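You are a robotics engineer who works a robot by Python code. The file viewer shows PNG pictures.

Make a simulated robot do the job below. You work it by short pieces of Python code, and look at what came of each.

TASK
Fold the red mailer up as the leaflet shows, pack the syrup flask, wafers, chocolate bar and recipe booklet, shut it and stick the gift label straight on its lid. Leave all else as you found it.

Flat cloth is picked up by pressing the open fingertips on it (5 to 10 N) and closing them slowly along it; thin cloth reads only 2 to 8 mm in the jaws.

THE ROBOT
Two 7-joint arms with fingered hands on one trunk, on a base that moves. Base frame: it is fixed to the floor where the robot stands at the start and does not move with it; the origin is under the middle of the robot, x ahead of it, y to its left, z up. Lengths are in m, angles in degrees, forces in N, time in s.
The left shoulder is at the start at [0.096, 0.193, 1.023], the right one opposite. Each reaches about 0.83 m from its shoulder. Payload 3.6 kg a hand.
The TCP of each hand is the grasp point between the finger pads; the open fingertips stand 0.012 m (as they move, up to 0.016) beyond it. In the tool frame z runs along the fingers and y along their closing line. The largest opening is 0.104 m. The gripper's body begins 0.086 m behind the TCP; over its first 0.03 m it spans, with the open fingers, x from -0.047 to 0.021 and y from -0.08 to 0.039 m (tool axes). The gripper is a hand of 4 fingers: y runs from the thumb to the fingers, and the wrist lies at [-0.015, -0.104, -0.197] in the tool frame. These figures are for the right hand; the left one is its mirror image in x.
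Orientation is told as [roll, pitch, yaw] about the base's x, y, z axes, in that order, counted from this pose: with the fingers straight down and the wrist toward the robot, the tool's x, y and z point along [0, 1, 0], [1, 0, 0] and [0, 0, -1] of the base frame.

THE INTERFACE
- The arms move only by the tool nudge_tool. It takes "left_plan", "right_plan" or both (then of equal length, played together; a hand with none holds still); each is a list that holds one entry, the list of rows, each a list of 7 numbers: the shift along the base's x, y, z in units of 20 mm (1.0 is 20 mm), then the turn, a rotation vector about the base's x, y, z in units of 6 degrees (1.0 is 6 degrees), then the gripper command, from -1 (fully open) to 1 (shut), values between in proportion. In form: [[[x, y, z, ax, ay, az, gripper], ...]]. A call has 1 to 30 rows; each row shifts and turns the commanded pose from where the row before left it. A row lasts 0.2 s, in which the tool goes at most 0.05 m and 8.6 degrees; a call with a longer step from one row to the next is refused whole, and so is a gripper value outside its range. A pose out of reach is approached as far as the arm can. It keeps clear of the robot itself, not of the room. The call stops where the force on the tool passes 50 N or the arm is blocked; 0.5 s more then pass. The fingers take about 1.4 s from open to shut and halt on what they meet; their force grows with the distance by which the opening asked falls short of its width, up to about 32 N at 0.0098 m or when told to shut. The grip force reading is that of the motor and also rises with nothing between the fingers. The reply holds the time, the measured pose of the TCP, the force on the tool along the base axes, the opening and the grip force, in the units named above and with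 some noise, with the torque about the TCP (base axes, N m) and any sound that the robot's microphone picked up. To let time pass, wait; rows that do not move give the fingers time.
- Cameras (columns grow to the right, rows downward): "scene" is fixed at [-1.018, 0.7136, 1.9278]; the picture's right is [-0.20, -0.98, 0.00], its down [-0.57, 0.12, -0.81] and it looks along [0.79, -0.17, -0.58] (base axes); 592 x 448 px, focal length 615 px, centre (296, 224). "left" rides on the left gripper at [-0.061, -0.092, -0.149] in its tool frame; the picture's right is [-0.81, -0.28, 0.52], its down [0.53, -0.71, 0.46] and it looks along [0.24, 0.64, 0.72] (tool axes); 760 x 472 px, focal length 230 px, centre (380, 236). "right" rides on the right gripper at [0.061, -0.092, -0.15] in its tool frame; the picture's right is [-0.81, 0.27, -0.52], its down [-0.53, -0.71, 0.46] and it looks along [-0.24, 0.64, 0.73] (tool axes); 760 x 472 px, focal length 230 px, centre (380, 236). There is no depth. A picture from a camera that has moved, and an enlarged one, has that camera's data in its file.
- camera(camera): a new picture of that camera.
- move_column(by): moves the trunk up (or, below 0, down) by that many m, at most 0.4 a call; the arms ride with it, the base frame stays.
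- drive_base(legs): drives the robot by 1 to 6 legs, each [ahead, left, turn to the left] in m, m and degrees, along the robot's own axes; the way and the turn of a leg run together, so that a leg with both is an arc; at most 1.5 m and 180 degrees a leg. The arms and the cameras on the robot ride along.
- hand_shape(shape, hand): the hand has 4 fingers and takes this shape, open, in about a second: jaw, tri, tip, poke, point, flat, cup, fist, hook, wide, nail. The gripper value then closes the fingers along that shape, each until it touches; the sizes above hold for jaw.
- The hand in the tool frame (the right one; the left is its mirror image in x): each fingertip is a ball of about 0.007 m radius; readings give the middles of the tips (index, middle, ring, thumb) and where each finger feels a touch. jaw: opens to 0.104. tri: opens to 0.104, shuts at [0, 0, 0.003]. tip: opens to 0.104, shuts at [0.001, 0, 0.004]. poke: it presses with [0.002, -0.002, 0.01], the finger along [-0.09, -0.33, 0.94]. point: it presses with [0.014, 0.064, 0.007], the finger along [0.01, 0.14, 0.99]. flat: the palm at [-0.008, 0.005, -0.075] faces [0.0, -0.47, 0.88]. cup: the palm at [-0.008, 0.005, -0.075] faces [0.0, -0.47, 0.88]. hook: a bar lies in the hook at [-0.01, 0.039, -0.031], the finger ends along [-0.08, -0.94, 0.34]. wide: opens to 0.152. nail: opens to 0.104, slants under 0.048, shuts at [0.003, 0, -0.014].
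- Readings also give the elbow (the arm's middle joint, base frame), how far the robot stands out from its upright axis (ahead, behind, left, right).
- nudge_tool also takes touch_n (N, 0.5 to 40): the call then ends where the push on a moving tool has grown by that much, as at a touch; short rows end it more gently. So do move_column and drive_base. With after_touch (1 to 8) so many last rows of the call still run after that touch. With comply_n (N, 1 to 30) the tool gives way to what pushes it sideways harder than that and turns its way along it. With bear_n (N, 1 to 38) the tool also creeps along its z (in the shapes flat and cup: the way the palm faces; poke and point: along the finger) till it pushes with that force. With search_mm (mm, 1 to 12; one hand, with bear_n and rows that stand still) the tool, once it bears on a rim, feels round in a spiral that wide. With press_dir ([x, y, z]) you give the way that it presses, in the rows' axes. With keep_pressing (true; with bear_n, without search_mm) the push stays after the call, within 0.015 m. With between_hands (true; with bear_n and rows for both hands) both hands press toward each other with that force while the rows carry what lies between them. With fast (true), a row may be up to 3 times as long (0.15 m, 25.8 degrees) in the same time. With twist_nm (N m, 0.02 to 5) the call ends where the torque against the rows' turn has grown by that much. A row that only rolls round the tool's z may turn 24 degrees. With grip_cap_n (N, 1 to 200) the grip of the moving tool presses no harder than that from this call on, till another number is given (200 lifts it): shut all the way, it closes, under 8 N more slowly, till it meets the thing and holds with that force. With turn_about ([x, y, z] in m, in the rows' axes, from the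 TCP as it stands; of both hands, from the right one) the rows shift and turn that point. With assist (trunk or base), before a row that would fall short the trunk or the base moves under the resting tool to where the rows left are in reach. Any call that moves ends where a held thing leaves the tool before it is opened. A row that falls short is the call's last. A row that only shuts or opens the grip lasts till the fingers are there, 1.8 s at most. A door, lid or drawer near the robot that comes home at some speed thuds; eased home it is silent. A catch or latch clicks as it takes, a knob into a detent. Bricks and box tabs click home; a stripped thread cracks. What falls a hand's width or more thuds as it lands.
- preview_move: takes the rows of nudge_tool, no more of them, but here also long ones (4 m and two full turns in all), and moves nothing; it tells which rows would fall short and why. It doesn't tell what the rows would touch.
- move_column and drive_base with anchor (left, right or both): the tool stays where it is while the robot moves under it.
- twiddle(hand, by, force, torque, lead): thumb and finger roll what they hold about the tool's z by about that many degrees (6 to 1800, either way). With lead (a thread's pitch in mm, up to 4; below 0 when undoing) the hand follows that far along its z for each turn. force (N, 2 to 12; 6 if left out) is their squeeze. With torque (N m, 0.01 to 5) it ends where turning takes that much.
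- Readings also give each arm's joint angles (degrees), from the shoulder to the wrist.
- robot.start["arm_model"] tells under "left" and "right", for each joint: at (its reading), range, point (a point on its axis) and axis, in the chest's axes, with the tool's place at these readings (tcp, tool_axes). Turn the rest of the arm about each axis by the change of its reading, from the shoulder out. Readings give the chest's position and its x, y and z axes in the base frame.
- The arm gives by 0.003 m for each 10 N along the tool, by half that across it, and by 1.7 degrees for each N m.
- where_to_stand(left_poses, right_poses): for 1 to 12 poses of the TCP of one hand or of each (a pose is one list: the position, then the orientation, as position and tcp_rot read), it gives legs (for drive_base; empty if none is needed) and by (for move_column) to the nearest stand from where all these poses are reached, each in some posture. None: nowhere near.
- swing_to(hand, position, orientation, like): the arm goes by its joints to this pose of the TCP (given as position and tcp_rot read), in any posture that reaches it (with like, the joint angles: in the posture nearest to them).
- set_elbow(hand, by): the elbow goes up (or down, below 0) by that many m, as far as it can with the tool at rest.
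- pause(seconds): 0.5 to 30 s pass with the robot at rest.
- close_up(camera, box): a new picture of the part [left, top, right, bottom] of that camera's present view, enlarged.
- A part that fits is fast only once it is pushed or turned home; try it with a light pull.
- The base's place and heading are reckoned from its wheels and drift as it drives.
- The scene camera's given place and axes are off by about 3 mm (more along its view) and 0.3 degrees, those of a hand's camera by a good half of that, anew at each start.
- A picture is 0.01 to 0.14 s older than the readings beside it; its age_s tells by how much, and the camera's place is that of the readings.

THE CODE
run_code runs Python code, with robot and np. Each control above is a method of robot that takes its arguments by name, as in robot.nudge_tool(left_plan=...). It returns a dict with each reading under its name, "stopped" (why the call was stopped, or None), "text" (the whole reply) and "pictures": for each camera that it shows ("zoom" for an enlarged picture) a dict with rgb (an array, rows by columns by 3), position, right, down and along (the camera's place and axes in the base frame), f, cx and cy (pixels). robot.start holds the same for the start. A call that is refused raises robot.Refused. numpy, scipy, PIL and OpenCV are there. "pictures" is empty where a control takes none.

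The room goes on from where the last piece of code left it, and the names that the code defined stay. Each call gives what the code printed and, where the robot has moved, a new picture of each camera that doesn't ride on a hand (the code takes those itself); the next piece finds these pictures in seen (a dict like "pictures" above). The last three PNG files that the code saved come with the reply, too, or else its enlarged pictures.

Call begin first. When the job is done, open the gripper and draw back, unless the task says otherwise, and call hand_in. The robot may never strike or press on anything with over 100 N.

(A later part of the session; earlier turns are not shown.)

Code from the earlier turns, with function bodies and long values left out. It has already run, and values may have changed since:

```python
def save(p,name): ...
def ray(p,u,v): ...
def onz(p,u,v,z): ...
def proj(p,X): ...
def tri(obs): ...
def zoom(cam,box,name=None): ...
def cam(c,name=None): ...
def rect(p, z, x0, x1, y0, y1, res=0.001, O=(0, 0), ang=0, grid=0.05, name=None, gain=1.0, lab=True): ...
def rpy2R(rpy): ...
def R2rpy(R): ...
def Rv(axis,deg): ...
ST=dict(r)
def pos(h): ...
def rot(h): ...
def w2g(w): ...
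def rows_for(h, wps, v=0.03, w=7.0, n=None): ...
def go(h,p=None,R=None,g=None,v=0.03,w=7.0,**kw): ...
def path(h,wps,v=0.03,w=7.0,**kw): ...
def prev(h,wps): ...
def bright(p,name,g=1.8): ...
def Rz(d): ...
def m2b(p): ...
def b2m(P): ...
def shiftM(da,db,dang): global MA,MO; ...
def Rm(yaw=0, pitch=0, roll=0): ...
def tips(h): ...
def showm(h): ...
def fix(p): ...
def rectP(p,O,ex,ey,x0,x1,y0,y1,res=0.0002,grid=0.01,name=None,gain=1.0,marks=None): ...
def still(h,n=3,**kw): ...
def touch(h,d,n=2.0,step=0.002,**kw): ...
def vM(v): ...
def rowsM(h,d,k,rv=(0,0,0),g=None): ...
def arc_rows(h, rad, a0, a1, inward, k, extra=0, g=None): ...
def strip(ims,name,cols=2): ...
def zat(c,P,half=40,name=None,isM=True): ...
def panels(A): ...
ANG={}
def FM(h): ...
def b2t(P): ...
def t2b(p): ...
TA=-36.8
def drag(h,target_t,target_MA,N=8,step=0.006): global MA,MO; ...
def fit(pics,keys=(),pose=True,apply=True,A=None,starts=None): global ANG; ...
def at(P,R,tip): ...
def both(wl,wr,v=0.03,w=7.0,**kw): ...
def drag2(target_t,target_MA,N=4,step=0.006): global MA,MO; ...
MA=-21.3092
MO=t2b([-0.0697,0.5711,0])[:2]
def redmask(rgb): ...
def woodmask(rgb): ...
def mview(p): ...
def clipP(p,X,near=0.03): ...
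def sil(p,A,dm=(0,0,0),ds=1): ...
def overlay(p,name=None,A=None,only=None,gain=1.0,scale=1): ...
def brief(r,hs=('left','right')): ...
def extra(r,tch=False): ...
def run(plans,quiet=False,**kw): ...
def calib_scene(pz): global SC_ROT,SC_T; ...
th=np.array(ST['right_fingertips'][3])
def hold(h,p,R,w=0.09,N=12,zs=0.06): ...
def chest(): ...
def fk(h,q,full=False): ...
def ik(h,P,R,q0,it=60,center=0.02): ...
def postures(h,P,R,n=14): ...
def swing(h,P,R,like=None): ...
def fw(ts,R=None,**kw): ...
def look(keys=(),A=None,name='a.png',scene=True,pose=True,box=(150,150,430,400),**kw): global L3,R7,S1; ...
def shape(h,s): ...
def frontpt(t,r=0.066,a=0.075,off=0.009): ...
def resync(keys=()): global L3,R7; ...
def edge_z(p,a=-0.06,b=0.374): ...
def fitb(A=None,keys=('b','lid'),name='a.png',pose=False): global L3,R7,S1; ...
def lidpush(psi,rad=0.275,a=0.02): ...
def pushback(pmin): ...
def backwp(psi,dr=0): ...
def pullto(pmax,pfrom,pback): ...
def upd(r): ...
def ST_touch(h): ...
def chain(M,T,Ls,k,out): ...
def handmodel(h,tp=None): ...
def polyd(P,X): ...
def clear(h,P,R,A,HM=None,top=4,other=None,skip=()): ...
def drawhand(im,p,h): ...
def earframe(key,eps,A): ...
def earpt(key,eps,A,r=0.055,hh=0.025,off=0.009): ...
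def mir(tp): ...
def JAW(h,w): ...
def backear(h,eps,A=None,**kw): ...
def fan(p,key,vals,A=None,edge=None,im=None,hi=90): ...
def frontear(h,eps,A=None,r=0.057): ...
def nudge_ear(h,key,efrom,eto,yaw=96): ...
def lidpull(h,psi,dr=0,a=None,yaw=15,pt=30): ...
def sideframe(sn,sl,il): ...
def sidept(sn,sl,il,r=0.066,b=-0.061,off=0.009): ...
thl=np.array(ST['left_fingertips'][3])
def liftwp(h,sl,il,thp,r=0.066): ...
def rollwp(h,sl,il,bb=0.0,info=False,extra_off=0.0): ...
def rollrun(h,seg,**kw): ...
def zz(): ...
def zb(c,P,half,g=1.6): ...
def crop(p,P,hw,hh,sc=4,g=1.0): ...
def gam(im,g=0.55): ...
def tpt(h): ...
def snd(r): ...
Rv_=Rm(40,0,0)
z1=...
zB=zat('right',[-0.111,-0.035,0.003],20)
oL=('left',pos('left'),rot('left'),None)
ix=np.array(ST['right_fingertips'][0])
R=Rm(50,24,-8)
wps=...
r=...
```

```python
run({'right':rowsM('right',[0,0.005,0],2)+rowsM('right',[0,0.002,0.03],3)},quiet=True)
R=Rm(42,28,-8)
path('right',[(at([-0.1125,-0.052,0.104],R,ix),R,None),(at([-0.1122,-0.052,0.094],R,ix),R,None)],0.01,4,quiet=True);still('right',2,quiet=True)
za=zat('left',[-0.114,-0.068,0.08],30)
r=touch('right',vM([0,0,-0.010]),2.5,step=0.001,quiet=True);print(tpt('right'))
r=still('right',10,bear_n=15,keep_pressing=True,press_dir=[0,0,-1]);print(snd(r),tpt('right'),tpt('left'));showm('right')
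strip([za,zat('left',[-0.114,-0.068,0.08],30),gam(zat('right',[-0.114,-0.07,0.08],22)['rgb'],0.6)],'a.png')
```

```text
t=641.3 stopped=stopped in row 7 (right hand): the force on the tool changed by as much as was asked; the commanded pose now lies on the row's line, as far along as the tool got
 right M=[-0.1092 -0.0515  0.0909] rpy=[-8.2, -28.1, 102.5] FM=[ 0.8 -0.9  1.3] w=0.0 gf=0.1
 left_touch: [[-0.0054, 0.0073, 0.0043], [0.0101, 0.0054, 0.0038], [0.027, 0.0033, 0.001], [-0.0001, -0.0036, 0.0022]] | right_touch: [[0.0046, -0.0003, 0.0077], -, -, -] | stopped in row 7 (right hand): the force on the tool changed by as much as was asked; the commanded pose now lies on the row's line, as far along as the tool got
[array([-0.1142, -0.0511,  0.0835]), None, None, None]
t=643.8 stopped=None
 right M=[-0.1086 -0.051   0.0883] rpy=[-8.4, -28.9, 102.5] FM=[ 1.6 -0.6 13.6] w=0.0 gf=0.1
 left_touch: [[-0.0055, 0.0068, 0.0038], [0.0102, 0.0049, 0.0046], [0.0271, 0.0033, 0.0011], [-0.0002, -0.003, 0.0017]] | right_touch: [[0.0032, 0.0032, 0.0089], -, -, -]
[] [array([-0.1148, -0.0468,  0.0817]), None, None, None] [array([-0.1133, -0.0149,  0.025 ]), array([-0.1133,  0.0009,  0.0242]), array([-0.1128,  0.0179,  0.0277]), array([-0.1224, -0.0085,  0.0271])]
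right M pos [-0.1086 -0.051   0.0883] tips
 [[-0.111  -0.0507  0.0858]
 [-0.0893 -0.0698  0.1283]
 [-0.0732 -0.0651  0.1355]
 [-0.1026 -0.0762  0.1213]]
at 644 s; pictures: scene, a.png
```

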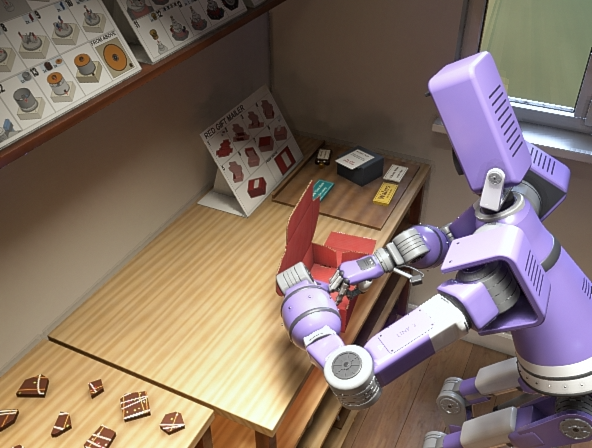

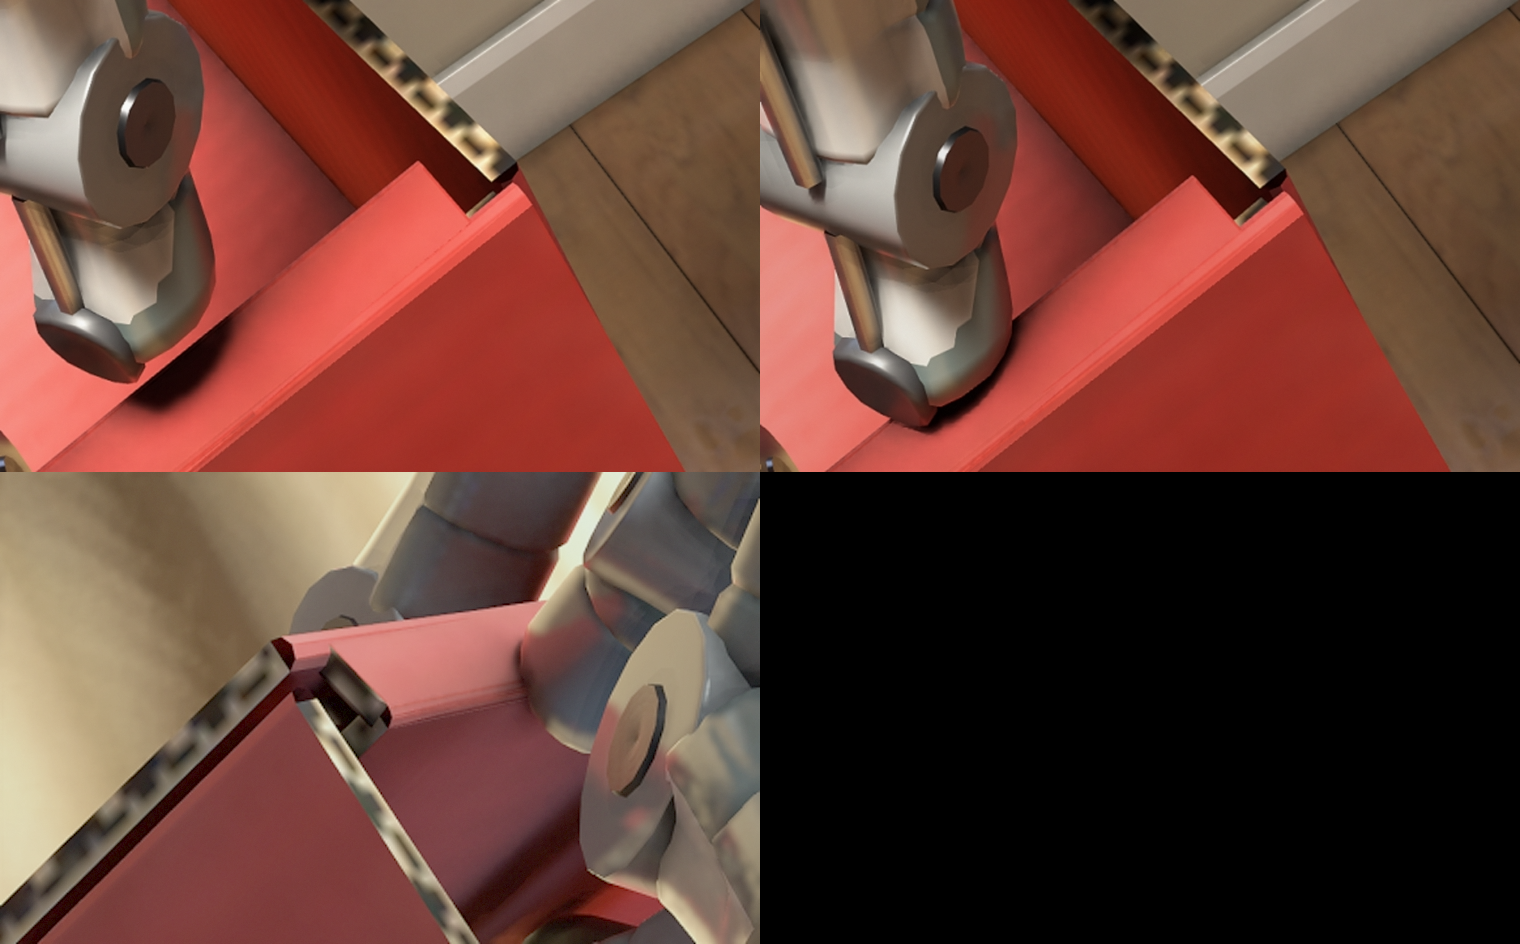

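```python
r=still('right',12,bear_n=28,keep_pressing=True,press_dir=[0,0,-1]);print(snd(r),tpt('right'),tpt('left'));showm('right')
strip([zat('left',[-0.114,-0.068,0.08],30),gam(zat('right',[-0.114,-0.07,0.08],22)['rgb'],0.6)],'a.png')
```

```text
t=646.7 stopped=None
 right M=[-0.1104 -0.0531  0.0887] rpy=[-8.2, -30.0, 102.7] FM=[ 1.6 -3.  29.2] w=0.0 gf=0.0
 left_touch: [[-0.0056, 0.0056, 0.0043], [0.0107, 0.0047, 0.004], [0.027, 0.0026, 0.0012], [0.0001, -0.0037, 0.0023]] | right_touch: [[0.0031, 0.0048, 0.011], -, -, -] | heard: click, click
['heard: click, click'] [array([-0.1181, -0.0469,  0.0813]), None, None, None] [array([-0.1141, -0.0157,  0.0249]), array([-0.113 ,  0.0006,  0.0252]), array([-0.1132,  0.017 ,  0.028 ]), array([-0.1227, -0.0089,  0.0269])]
right M pos [-0.1104 -0.0531  0.0887] tips
 [[-0.1142 -0.0513  0.086 ]
 [-0.0904 -0.0723  0.1281]
 [-0.0742 -0.0677  0.1351]
 [-0.1037 -0.0787  0.1213]]
at 647 s; pictures: scene, a.png
```

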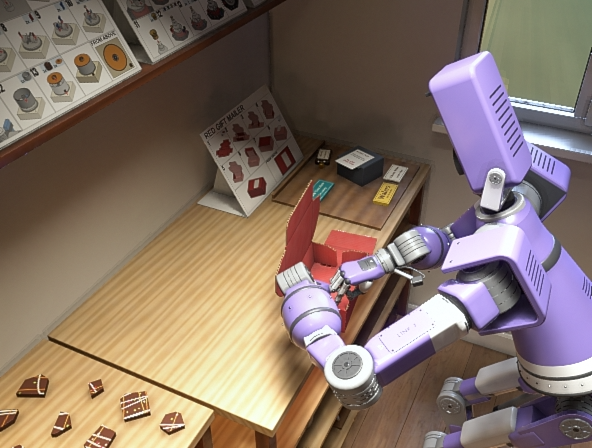

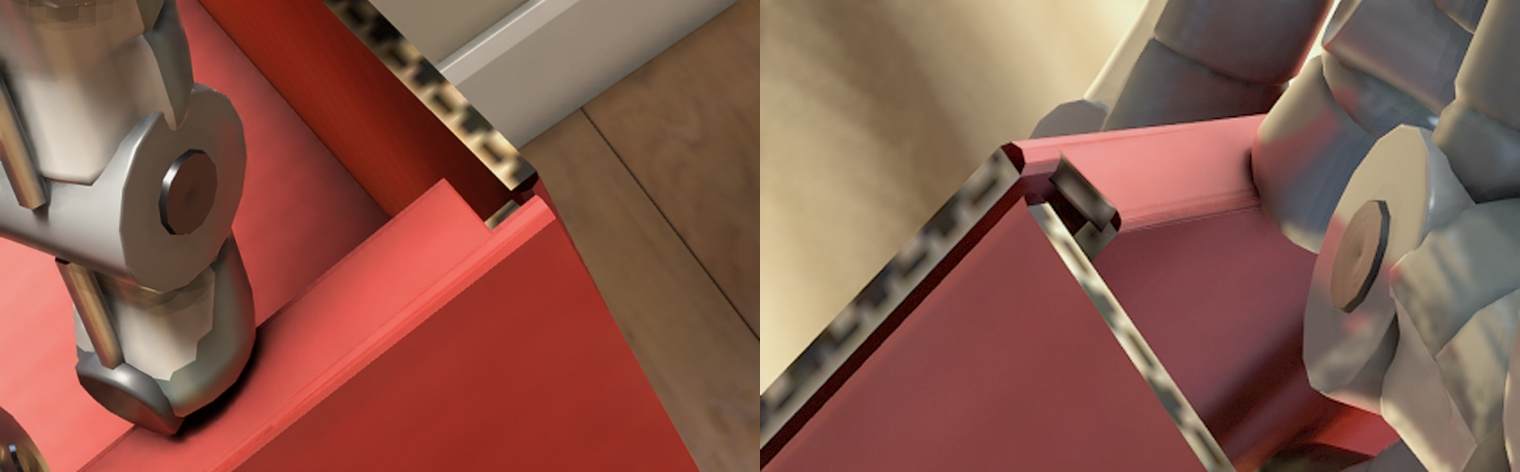

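```python
r=run({'right':rowsM('right',[0.003,0.002,0],4)+rowsM('right',[0,0,0],8)},bear_n=35,keep_pressing=True,press_dir=[0,0,-1]);print(snd(r),tpt('right'))
zz=gam(zat('right',[-0.114,-0.07,0.08],22)['rgb'],0.6)
r=run({'right':rowsM('right',[0,0,0.014],7)+rowsM('right',[0.01,0,0.015],2)},quiet=True);print(snd(r))
wps=[(m2b([-0.045,-0.04,0.118]),Rm(45,15,-4),None),(m2b([0.0,-0.0,0.10]),Rm(60,15,0),None),(m2b([0.01,0.01,0.085]),Rm(80,30,0),None)]
path('right',wps,0.02,5,quiet=True)
r=run({'left':rowsM('left',[0,0,0],6,g=w2g(0.022))+rowsM('left',[0,0,0],5,g=w2g(0.04))},grip_cap_n=200);print(snd(r))
zC=zat('right',[-0.111,-0.035,0.003],22);zD=zat('right',[-0.111,0.04,0.003],22)
strip([zz,gam(zC['rgb']),gam(zD['rgb']),cam('right')],'a.png')
```

```text
t=649.4 stopped=None
 right M=[-0.1087 -0.0514  0.0893] rpy=[-7.9, -30.5, 102.8] FM=[-3.  -3.6 34.7] w=0.0 gf=0.0
 left_touch: [[-0.006, 0.0068, 0.004], [0.0098, 0.0045, 0.0044], [0.0272, 0.0041, 0.0021], [0.0006, -0.0031, 0.0023]] | right_touch: [[0.0049, 0.0047, 0.0095], -, -, -]
[] [array([-0.1175, -0.047 ,  0.083 ]), None, None, None]
[]
t=658.8 stopped=None
 left M=[-0.1187 -0.0094  0.0305] rpy=[0.0, 0.0, -36.3] FM=[-0.6  0.1 -0.2] w=0.0395 gf=0.1
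[]
at 659 s; pictures: scene, a.png
```

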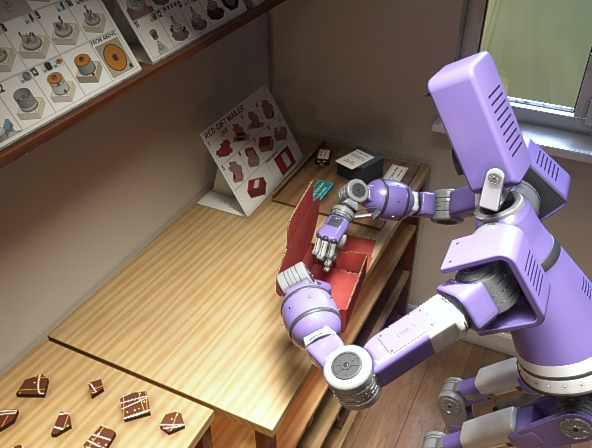

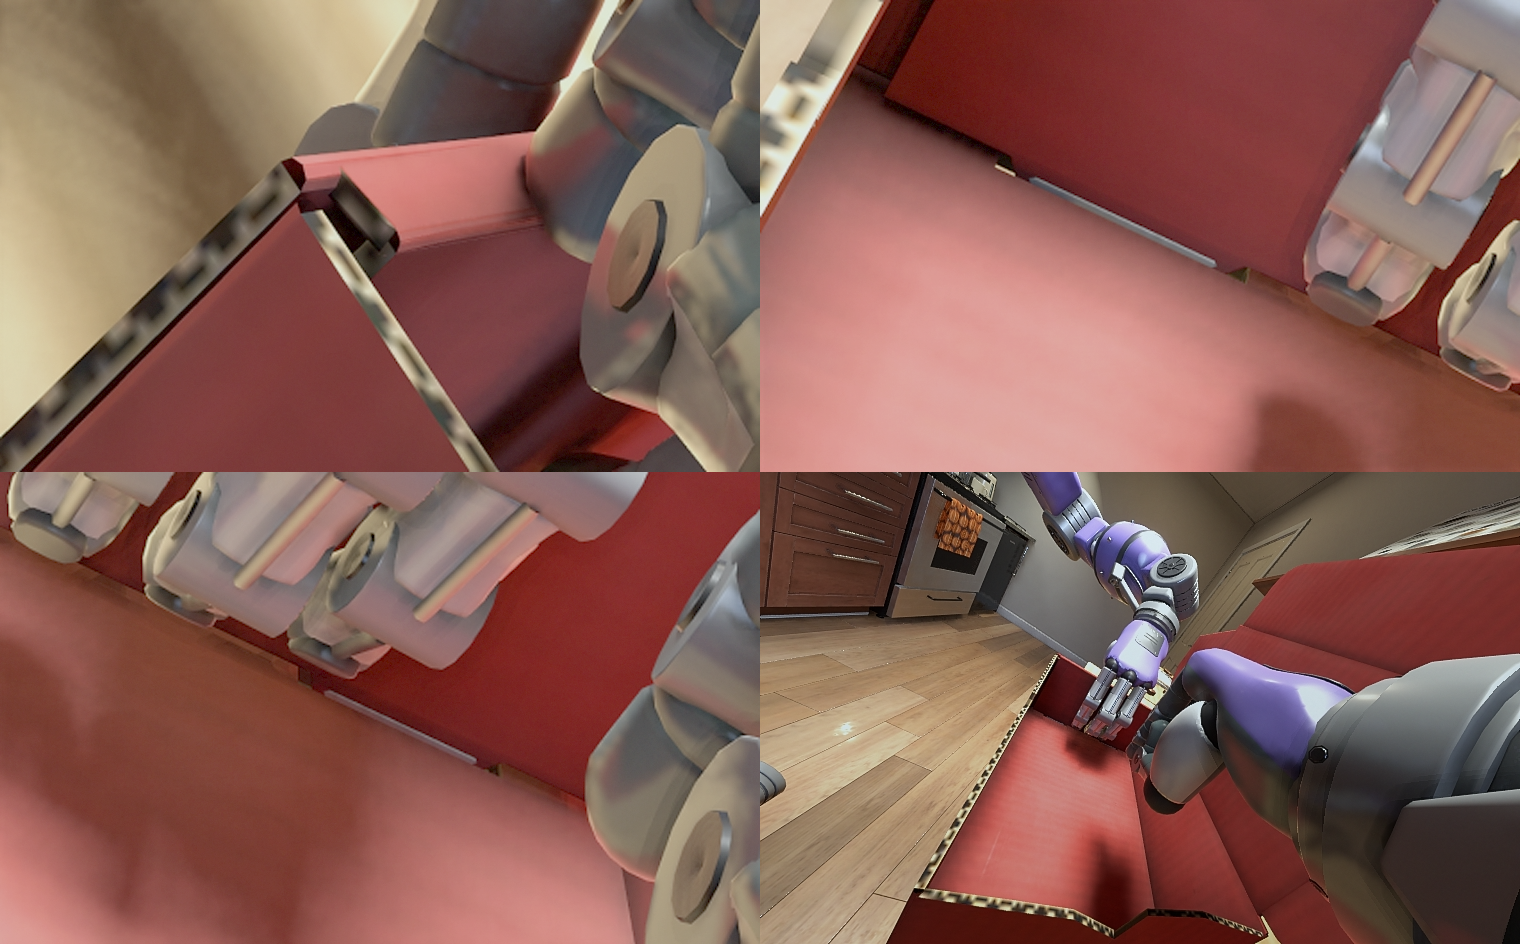

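```python
path('right',[(m2b([0.05,-0.01,0.13]),Rm(60,10,0),None),(m2b([0.14,-0.03,0.15]),Rm(45,0,0),None)],0.025,6,quiet=True)
r=run({'left':rowsM('left',[0,0,0],8,g=w2g(0.002))},grip_cap_n=12)
look(keys=('b','lid'),name='b.png')
dA=TA-MA;print(dA)
r=run({'left':rowsM('left',[0,0,0],10,rv=(0,0,dA))+rowsM('left',[0,0,0],2)})
c=pos('left');o=np.array([*MO,0.8]);MO=(c+Rz(dA)@(o-c))[:2];MA+=dA
r=run({'left':rowsM('left',[0,0,0],6,g=w2g(0.03))},grip_cap_n=200)
look(keys=('b','lid'))
```

```text
t=664.0 stopped=None
 left M=[-0.1185 -0.0086  0.0306] rpy=[0.0, -0.1, -36.4] FM=[0.  0.8 0. ] w=0.0054 gf=10.7
 left_touch: [[-0.0063, 0.0037, 0.0029], [0.0096, 0.0017, 0.0042], [0.0269, 0.0001, -0.0002], [0.0001, -0.0059, 0.003]]
fit [-0.      0.0055  1.308 ] {'b': np.float64(85.2), 'lid': np.float64(8.1)} -0.708
T [-0.0963  0.4098 -0.    ] 8.7
-8.748802155165599
t=666.5 stopped=None
 left M=[-0.1201 -0.0109  0.03  ] rpy=[0.4, 0.1, -44.6] FM=[-0.2  0.4 -0.2] w=0.0049 gf=12.0
 left_touch: [[-0.0075, 0.0053, 0.0039], [0.0104, 0.0003, 0.0045], -, [0.0003, -0.0052, 0.0037]]
t=668.9 stopped=None
 left M=[-0.12   -0.0109  0.03  ] rpy=[0.4, 0.1, -44.7] FM=[-0.9 -0.2  0. ] w=0.0292 gf=0.0
fit [-0.0016  0.0134  6.7472] {'b': np.float64(85.2), 'lid': np.float64(7.9)} -0.644
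T [-0.0949  0.4051 -0.    ] 6.7
at 669 s; pictures: scene, b.png, a.png
```

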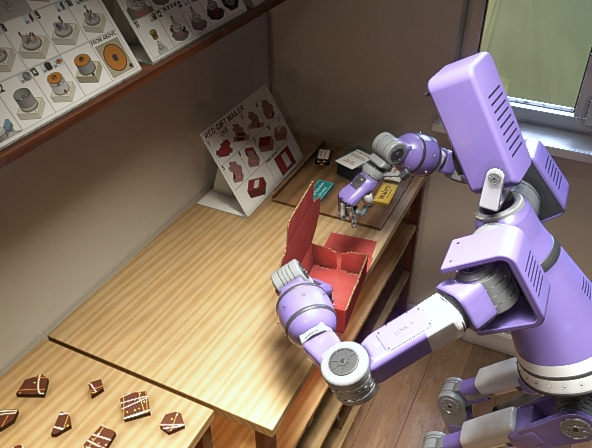

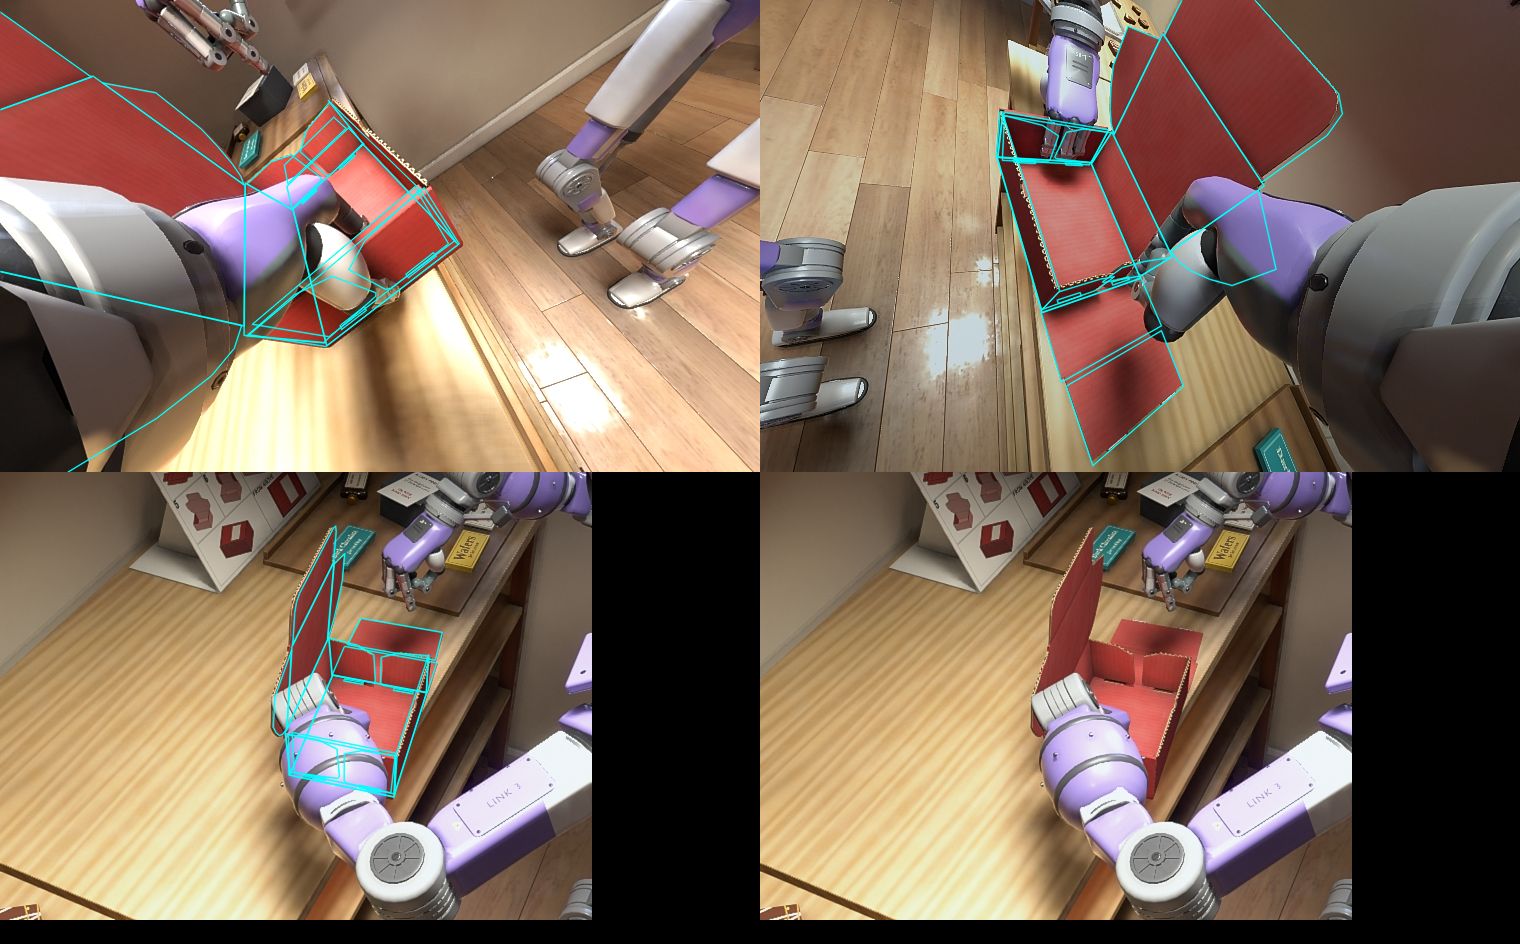

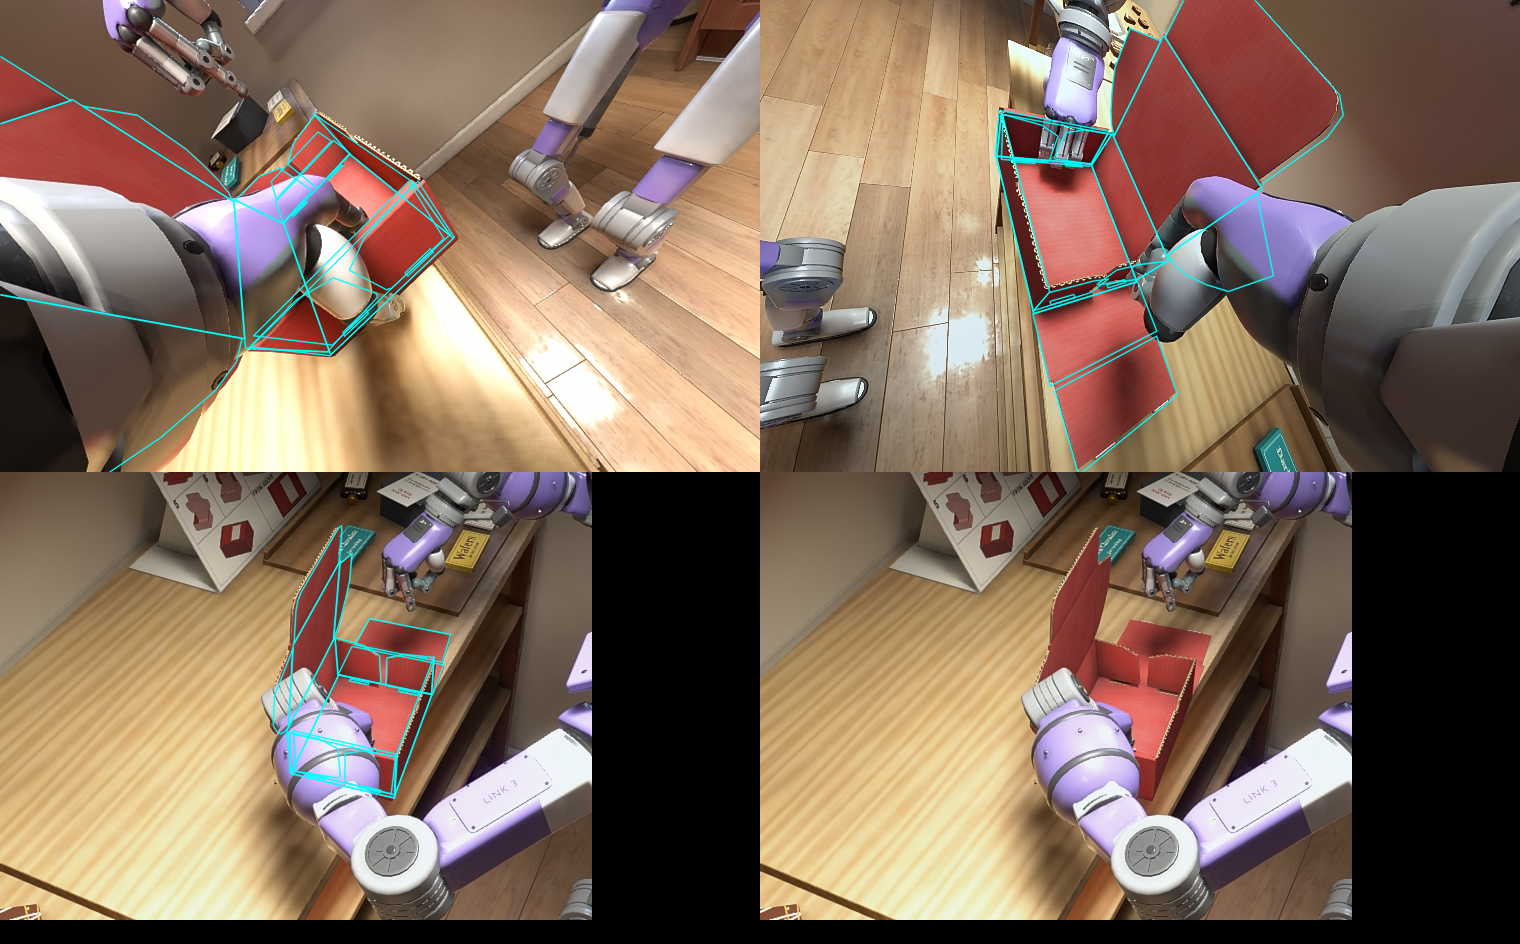

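```python
ANG['f']=89
r=run({'left':rowsM('left',[0,0,0],8,g=w2g(0.002))},grip_cap_n=5,quiet=True)
R=Rm(55,15,0);oL=('left',pos('left'),rot('left'),None)
wps=[(at([0.085,-0.052,0.11],R,ix),R,None),(at([0.085,-0.054,0.062],R,ix),R,None)]
print(clear('right',*wps[1][:2],ANG),clear('right',at([0.085,-0.067,0.062],R,ix),R,ANG))
r=prev('right',wps+[(at([0.085,-0.095,0.062],R,ix),R,None)])
```

```text
[(-1, 'f', 'th1'), (2, 'efr', 'th1'), (43, 'ebr', 'ring0'), (51, 'base', 'idx2')] [(2, 'f', 'idx1'), (5, 'efr', 'th1'), (51, 'base', 'idx2'), (52, 'ebr', 'ring0')]
every row is in reach
right fingertips at the last pose, as now bent (base frame): [[0.193, 0.257, 0.861], [0.21, 0.246, 0.908], [0.227, 0.248, 0.915], [0.195, 0.242, 0.902]]
at 672 s; pictures: scene
```

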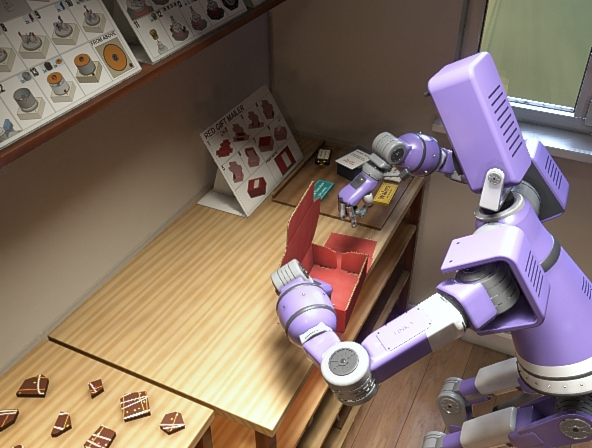

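```python
wps=[(at([0.08,-0.054,0.11],R,ix),R,None),(at([0.08,-0.056,0.070],R,ix),R,None)]
path('right',wps,0.015,5,quiet=True)
r=run({'right':rowsM('right',[-0.002,-0.035,0],12)+rowsM('right',[0,0,0],2)})
shiftM(0,-0.0138,-6.5)
look(keys=('b','lid','f'))
```

```text
t=676.4 stopped=None
 right M=[ 0.082  -0.089   0.0715] rpy=[-0.1, -14.7, 114.8] FM=[ 0.4  0.8 -0.3] w=0.0 gf=0.0
 left_touch: [[-0.0073, 0.0036, 0.0036], [0.0105, 0.0015, 0.0022], [0.0267, -0.001, 0.0009], [0.0013, -0.0081, 0.0042]] | right_touch: [[0.0086, -0.002, -0.0072], -, -, -]
fit [0.0051 0.0017 0.9895] {'b': np.float64(85.7), 'lid': np.float64(6.5), 'f': np.float64(90.9)} -0.726
T [-0.0881  0.3931 -0.    ] 1.2
at 676 s; pictures: scene, a.png
```

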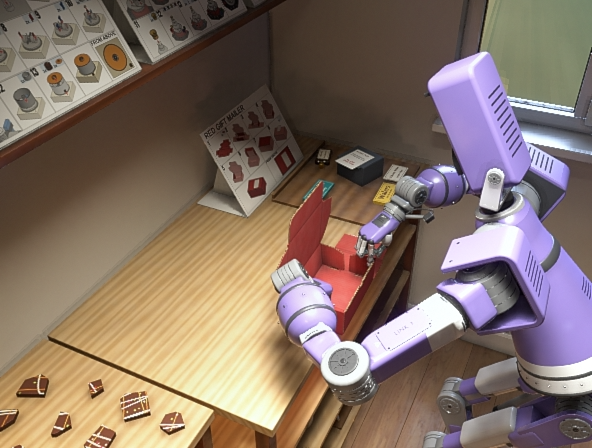

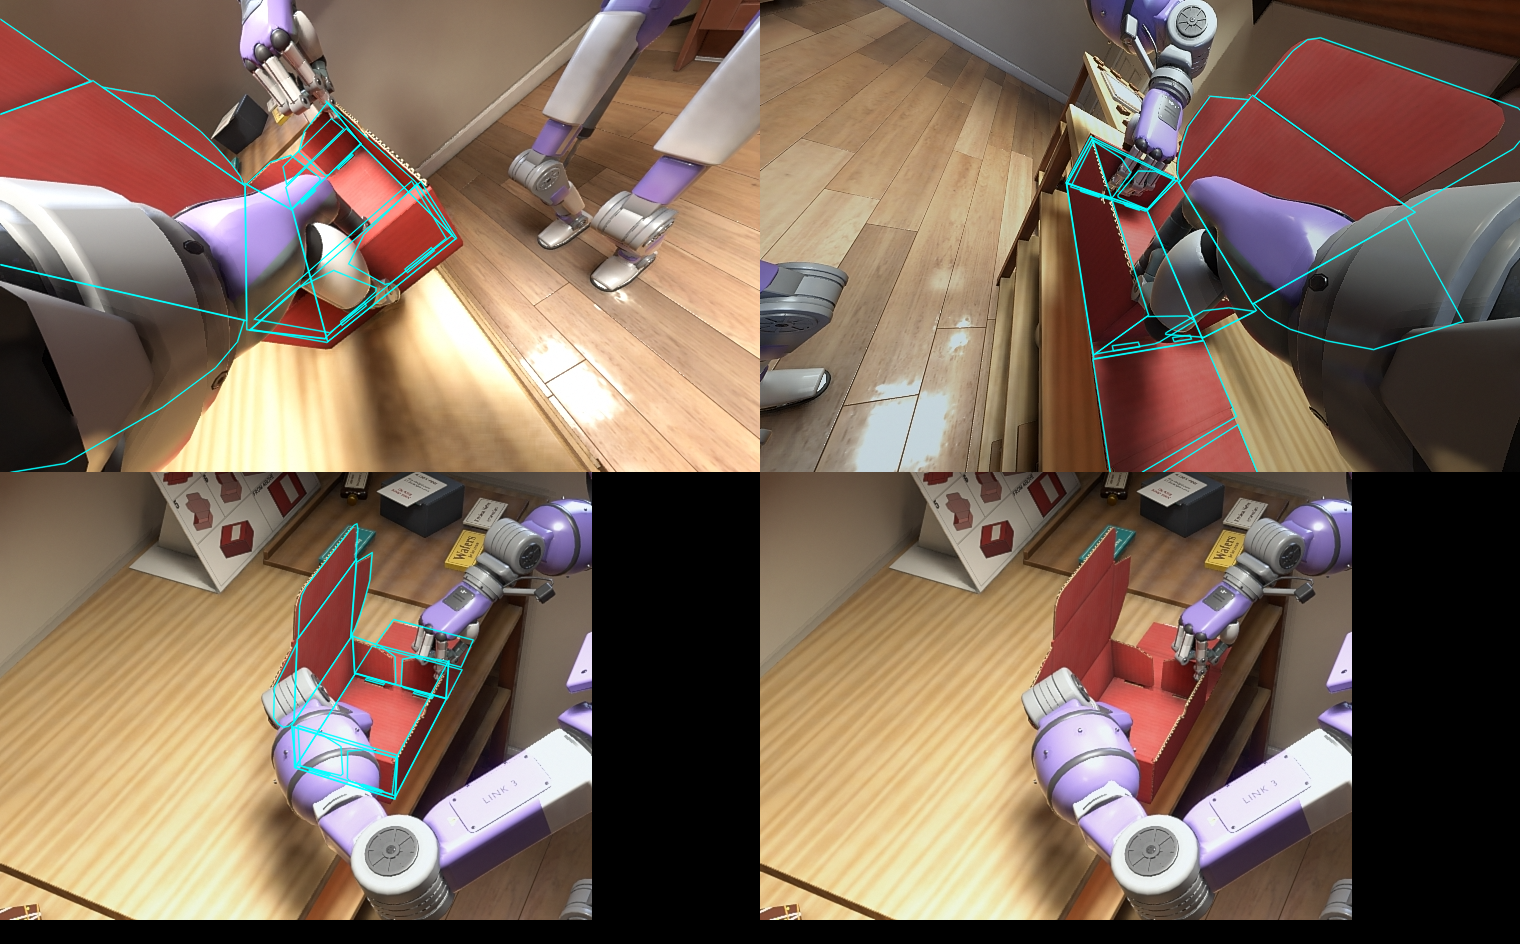

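```python
r=run({'right':rowsM('right',[0,-0.006,0],3)+rowsM('right',[0,0,0],2)},quiet=True)
shiftM(-0.004,-0.0035,-1.7)
run({'right':rowsM('right',[0,0.006,0],2)+rowsM('right',[0,0.004,0.05],3)},quiet=True)
run({'left':rowsM('left',[0,0,0],6,g=w2g(0.04))},grip_cap_n=200,quiet=True)
run({'left':rowsM('left',[0,0,0.085],5)},quiet=True)
both([(m2b([-0.10,-0.015,0.125]),Rm(-70,0),None),(m2b([-0.07,-0.01,0.125]),Rm(-38,0),w2g(0.06))],[(m2b([0.14,-0.04,0.125]),Rm(50,5),None),(m2b([0.20,0.0,0.125]),Rm(40,0),None)],0.025,6,quiet=True)
look(keys=('b','lid','f','sl'))
print(ST['left_joint angles'],ST['right_joint angles'])
```

```text
fit [-0.0054  0.0037  0.5384] {'b': np.float64(86.1), 'lid': np.float64(7.1), 'f': np.float64(97.7), 'sl': np.float64(91.1)} -0.805
T [-0.0974  0.3932 -0.    ] 0.1
[94.6, 48.7, -64.7, 129.7, 58.6, -74.4, 36.8] [66.2, 66.1, -30.9, 127.3, 72.1, -70.7, 10.4]
at 686 s; pictures: scene, a.png
```

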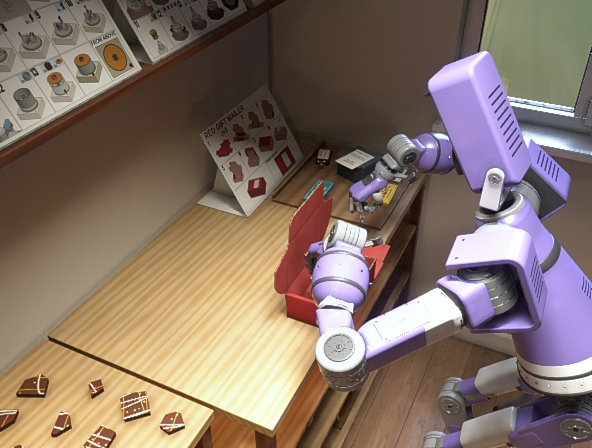

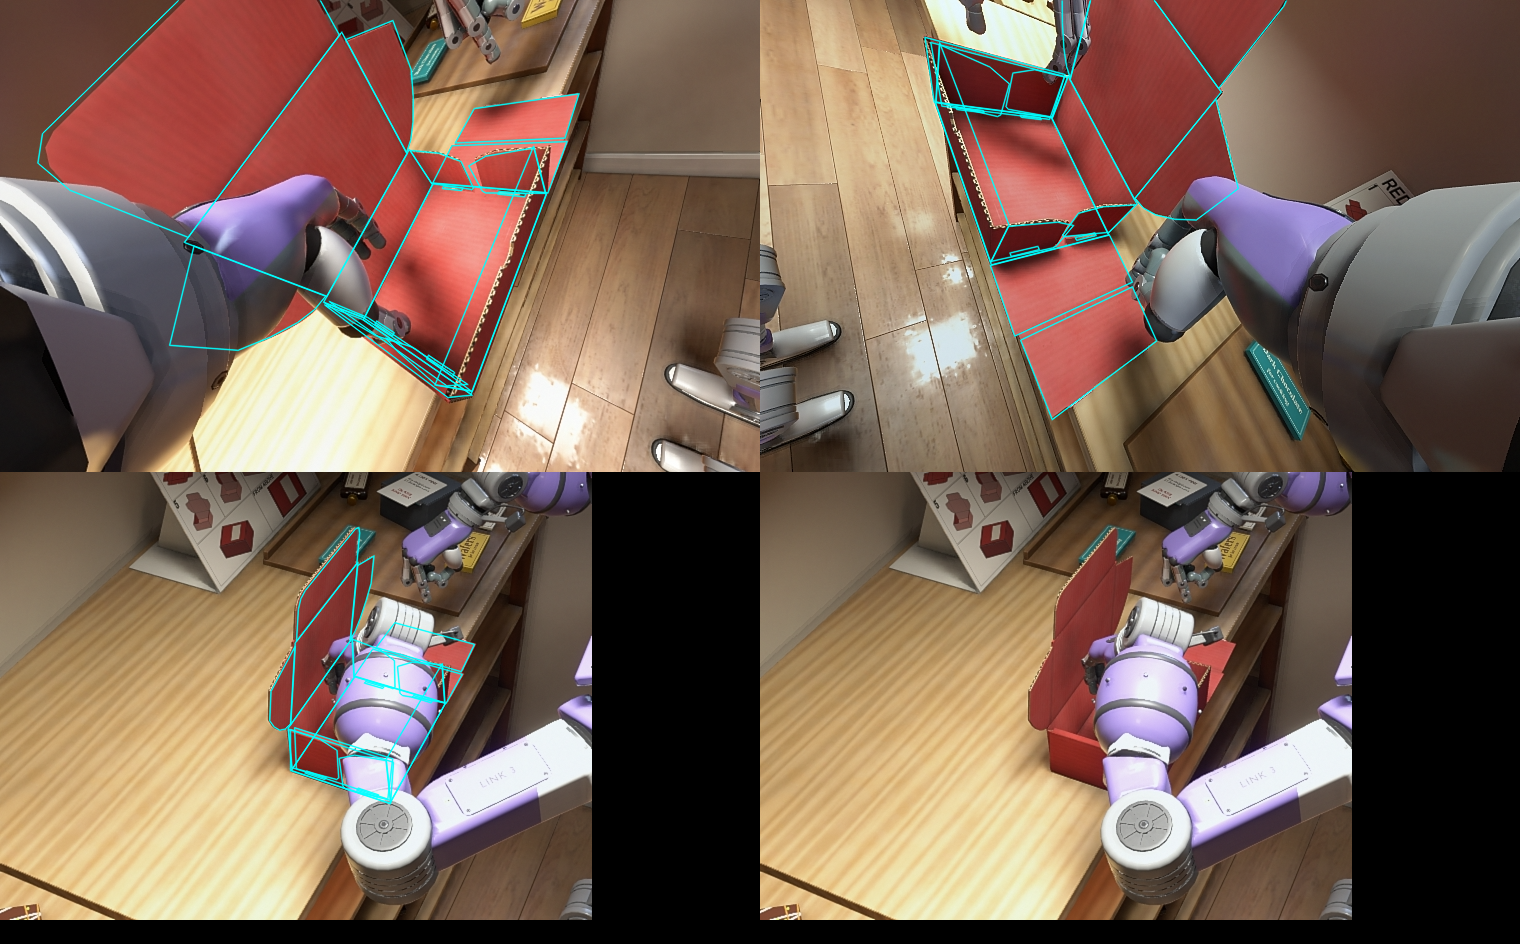

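```python
ANG['f']=88.5;ANG['sl']=89
print(clear('left',m2b([-0.048,-0.002,0.014]),Rm(-38),ANG))
r=hold('left',[-0.048,-0.002],Rm(-38),w=0.06,N=18)
wps=nudge_ear('right','ebr',96,88)
r=prev('right',wps)
strip([overlay(zat('right',[0.114,0.0,0.06],90)),overlay(zat('left',[0.114,0.0,0.05],70))],'a.png')
```

```text
[(0, 'base', 'th2'), (3, 'table', 'th2'), (17, 'b', 'ring0'), (24, 'lid', 'palm')]
t=690.0 stopped=None
 left M=[-0.0456  0.0006  0.0149] rpy=[0.0, -0.4, 14.9] FM=[-0.7 -1.2 18.5] w=0.0616 gf=7.6
 left_touch: [[-0.0096, 0.0391, 0.0117], [0.0079, 0.0361, 0.0122], -, [-0.0037, -0.0438, 0.0122]]
[(2, 'dr', 'palm'), (2, 'lid', 'palm'), (3, 'tuck', 'palm'), (33, 'ebr', 'idx2')]
[(-8, 'dr', 'wrist'), (4, 'ebr', 'th1'), (5, 'lid', 'palm'), (21, 'efr', 'th1')]
[(-2, 'dr', 'wrist'), (0, 'ebr', 'idx2'), (12, 'efr', 'idx2'), (13, 'lid', 'palm')]
every row is in reach
right fingertips at the last pose, as now bent (base frame): [[0.253, 0.321, 0.851], [0.263, 0.329, 0.901], [0.274, 0.341, 0.909], [0.255, 0.317, 0.895]]
at 690 s; pictures: scene, a.png
```

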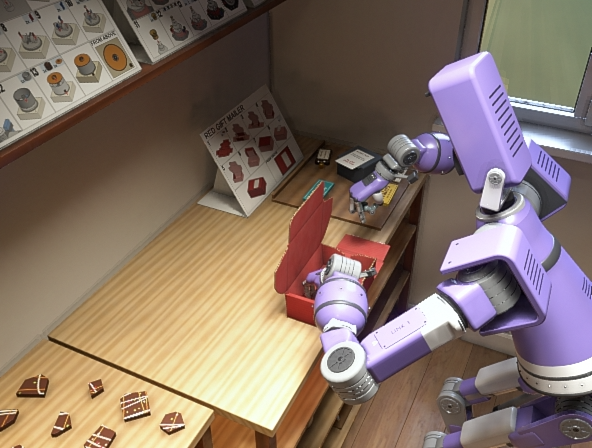

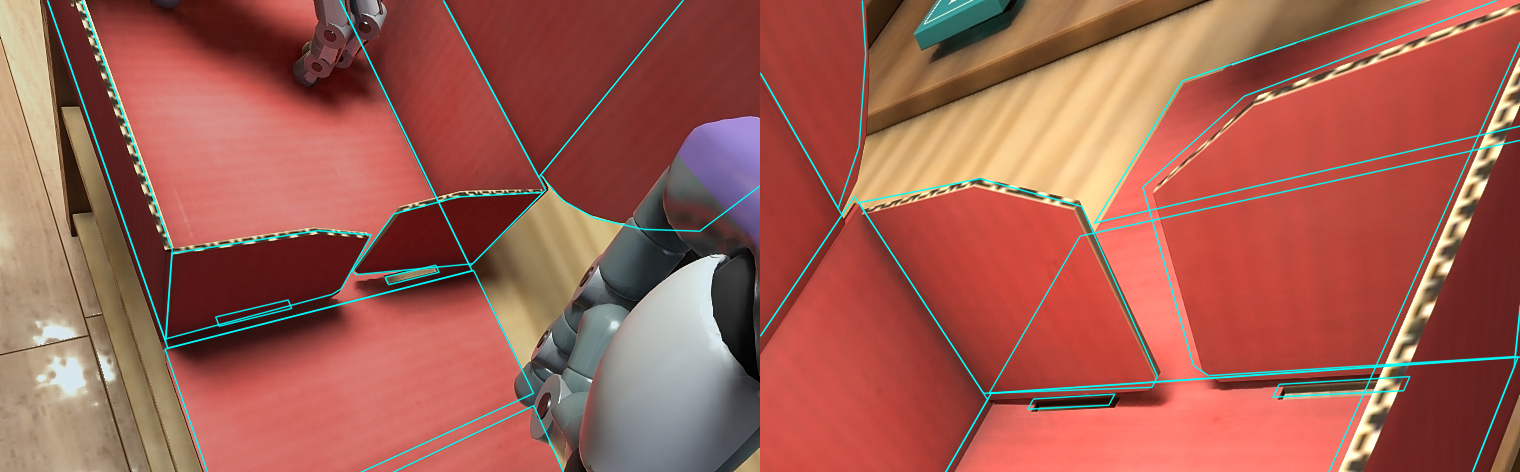

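```python
ANG['f']=87.5
wps=nudge_ear('right','ebr',96,89,yaw=75)
r=prev('right',wps)
```

```text
[(2, 'lid', 'palm'), (8, 'dr', 'palm'), (10, 'tuck', 'palm'), (33, 'ebr', 'idx2')]
[(5, 'lid', 'palm'), (6, 'ebr', 'th1'), (11, 'dr', 'palm'), (15, 'efr', 'th1')]
[(0, 'ebr', 'idx2'), (10, 'lid', 'palm'), (13, 'dr', 'palm'), (13, 'efr', 'idx2')]
every row is in reach
right fingertips at the last pose, as now bent (base frame): [[0.252, 0.323, 0.851], [0.264, 0.326, 0.901], [0.279, 0.334, 0.909], [0.252, 0.318, 0.895]]
at 690 s; pictures: scene
```

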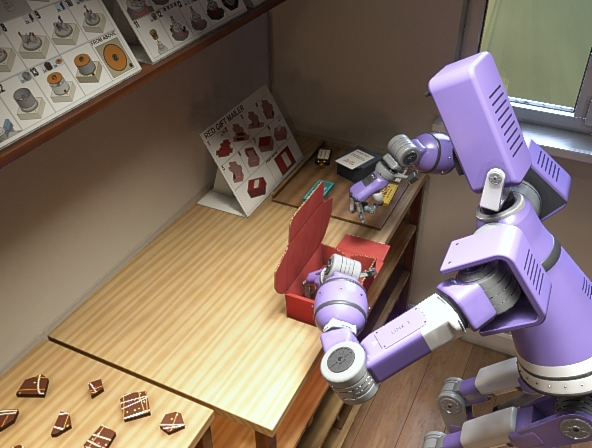

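```python
R=Rm(78,2,-9);oL=('left',pos('left'),rot('left'),None)
p0=earpt('ebr',104,ANG,r=0.064,hh=0.047,off=-0.009);p1=earpt('ebr',88.5,ANG,r=0.064,hh=0.047,off=-0.009)
wps=[(at(p0+[0.04,-0.02,0.07],R,ix),R,None),(at(p0+[0,0,0.055],R,ix),R,None),(at(p0,R,ix),R,None)]
for w_ in wps: print(clear('right',w_[0],w_[1],ANG,other=oL))
path('right',wps,0.015,5,quiet=True)
path('right',[(at(p1,R,ix),R,None)],0.003,quiet=True);still('right',2)
path('right',[(at(p1+[-0.006,0,0],R,ix),R,None),(at(p1+[-0.006,0,0.055],R,ix),R,None),(m2b([0.20,-0.02,0.13]),Rm(60,5),None)],0.015,5,quiet=True)
ANG['ebr']=90
shape('right','nail');run({'right':rowsM('right',[0,0,0],6,g=w2g(0.046))},quiet=True);print(np.array(ST['right_fingertips']),th,thl)
strip([overlay(zat('right',[0.114,0.0,0.06],70)),overlay(zat('left',[0.114,0.0,0.05],70))],'a.png')
```

```text
[(35, 'dr', 'palm'), (35, 'lid', 'palm'), (38, 'tuck', 'palm'), (49, 'efr', 'idx2')]
[(16, 'lid', 'palm'), (24, 'dr', 'palm'), (25, 'tuck', 'palm'), (29, 'ebr', 'idx2')]
[(7, 'ebr', 'th1'), (13, 'efr', 'th1'), (19, 'lid', 'palm'), (27, 'dr', 'palm')]
t=696.7 stopped=None
 right M=[0.1092 0.0176 0.0538] rpy=[-8.7, -2.1, 131.3] FM=[-1.  -0.2 -0.8] w=0.0 gf=0.0
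 left_touch: [[-0.0092, 0.0376, 0.0121], [0.0097, 0.0345, 0.0118], -, [-0.0029, -0.0432, 0.0114]]
[[ 0.0016  0.0299 -0.0141]
 [-0.0088 -0.0042 -0.0472]
 [-0.0247 -0.0084 -0.0564]
 [ 0.0004 -0.0315 -0.0154]] [ 0.0003 -0.0308 -0.0157] [-0.0009 -0.0302 -0.0153]
at 704 s; pictures: scene, a.png
```

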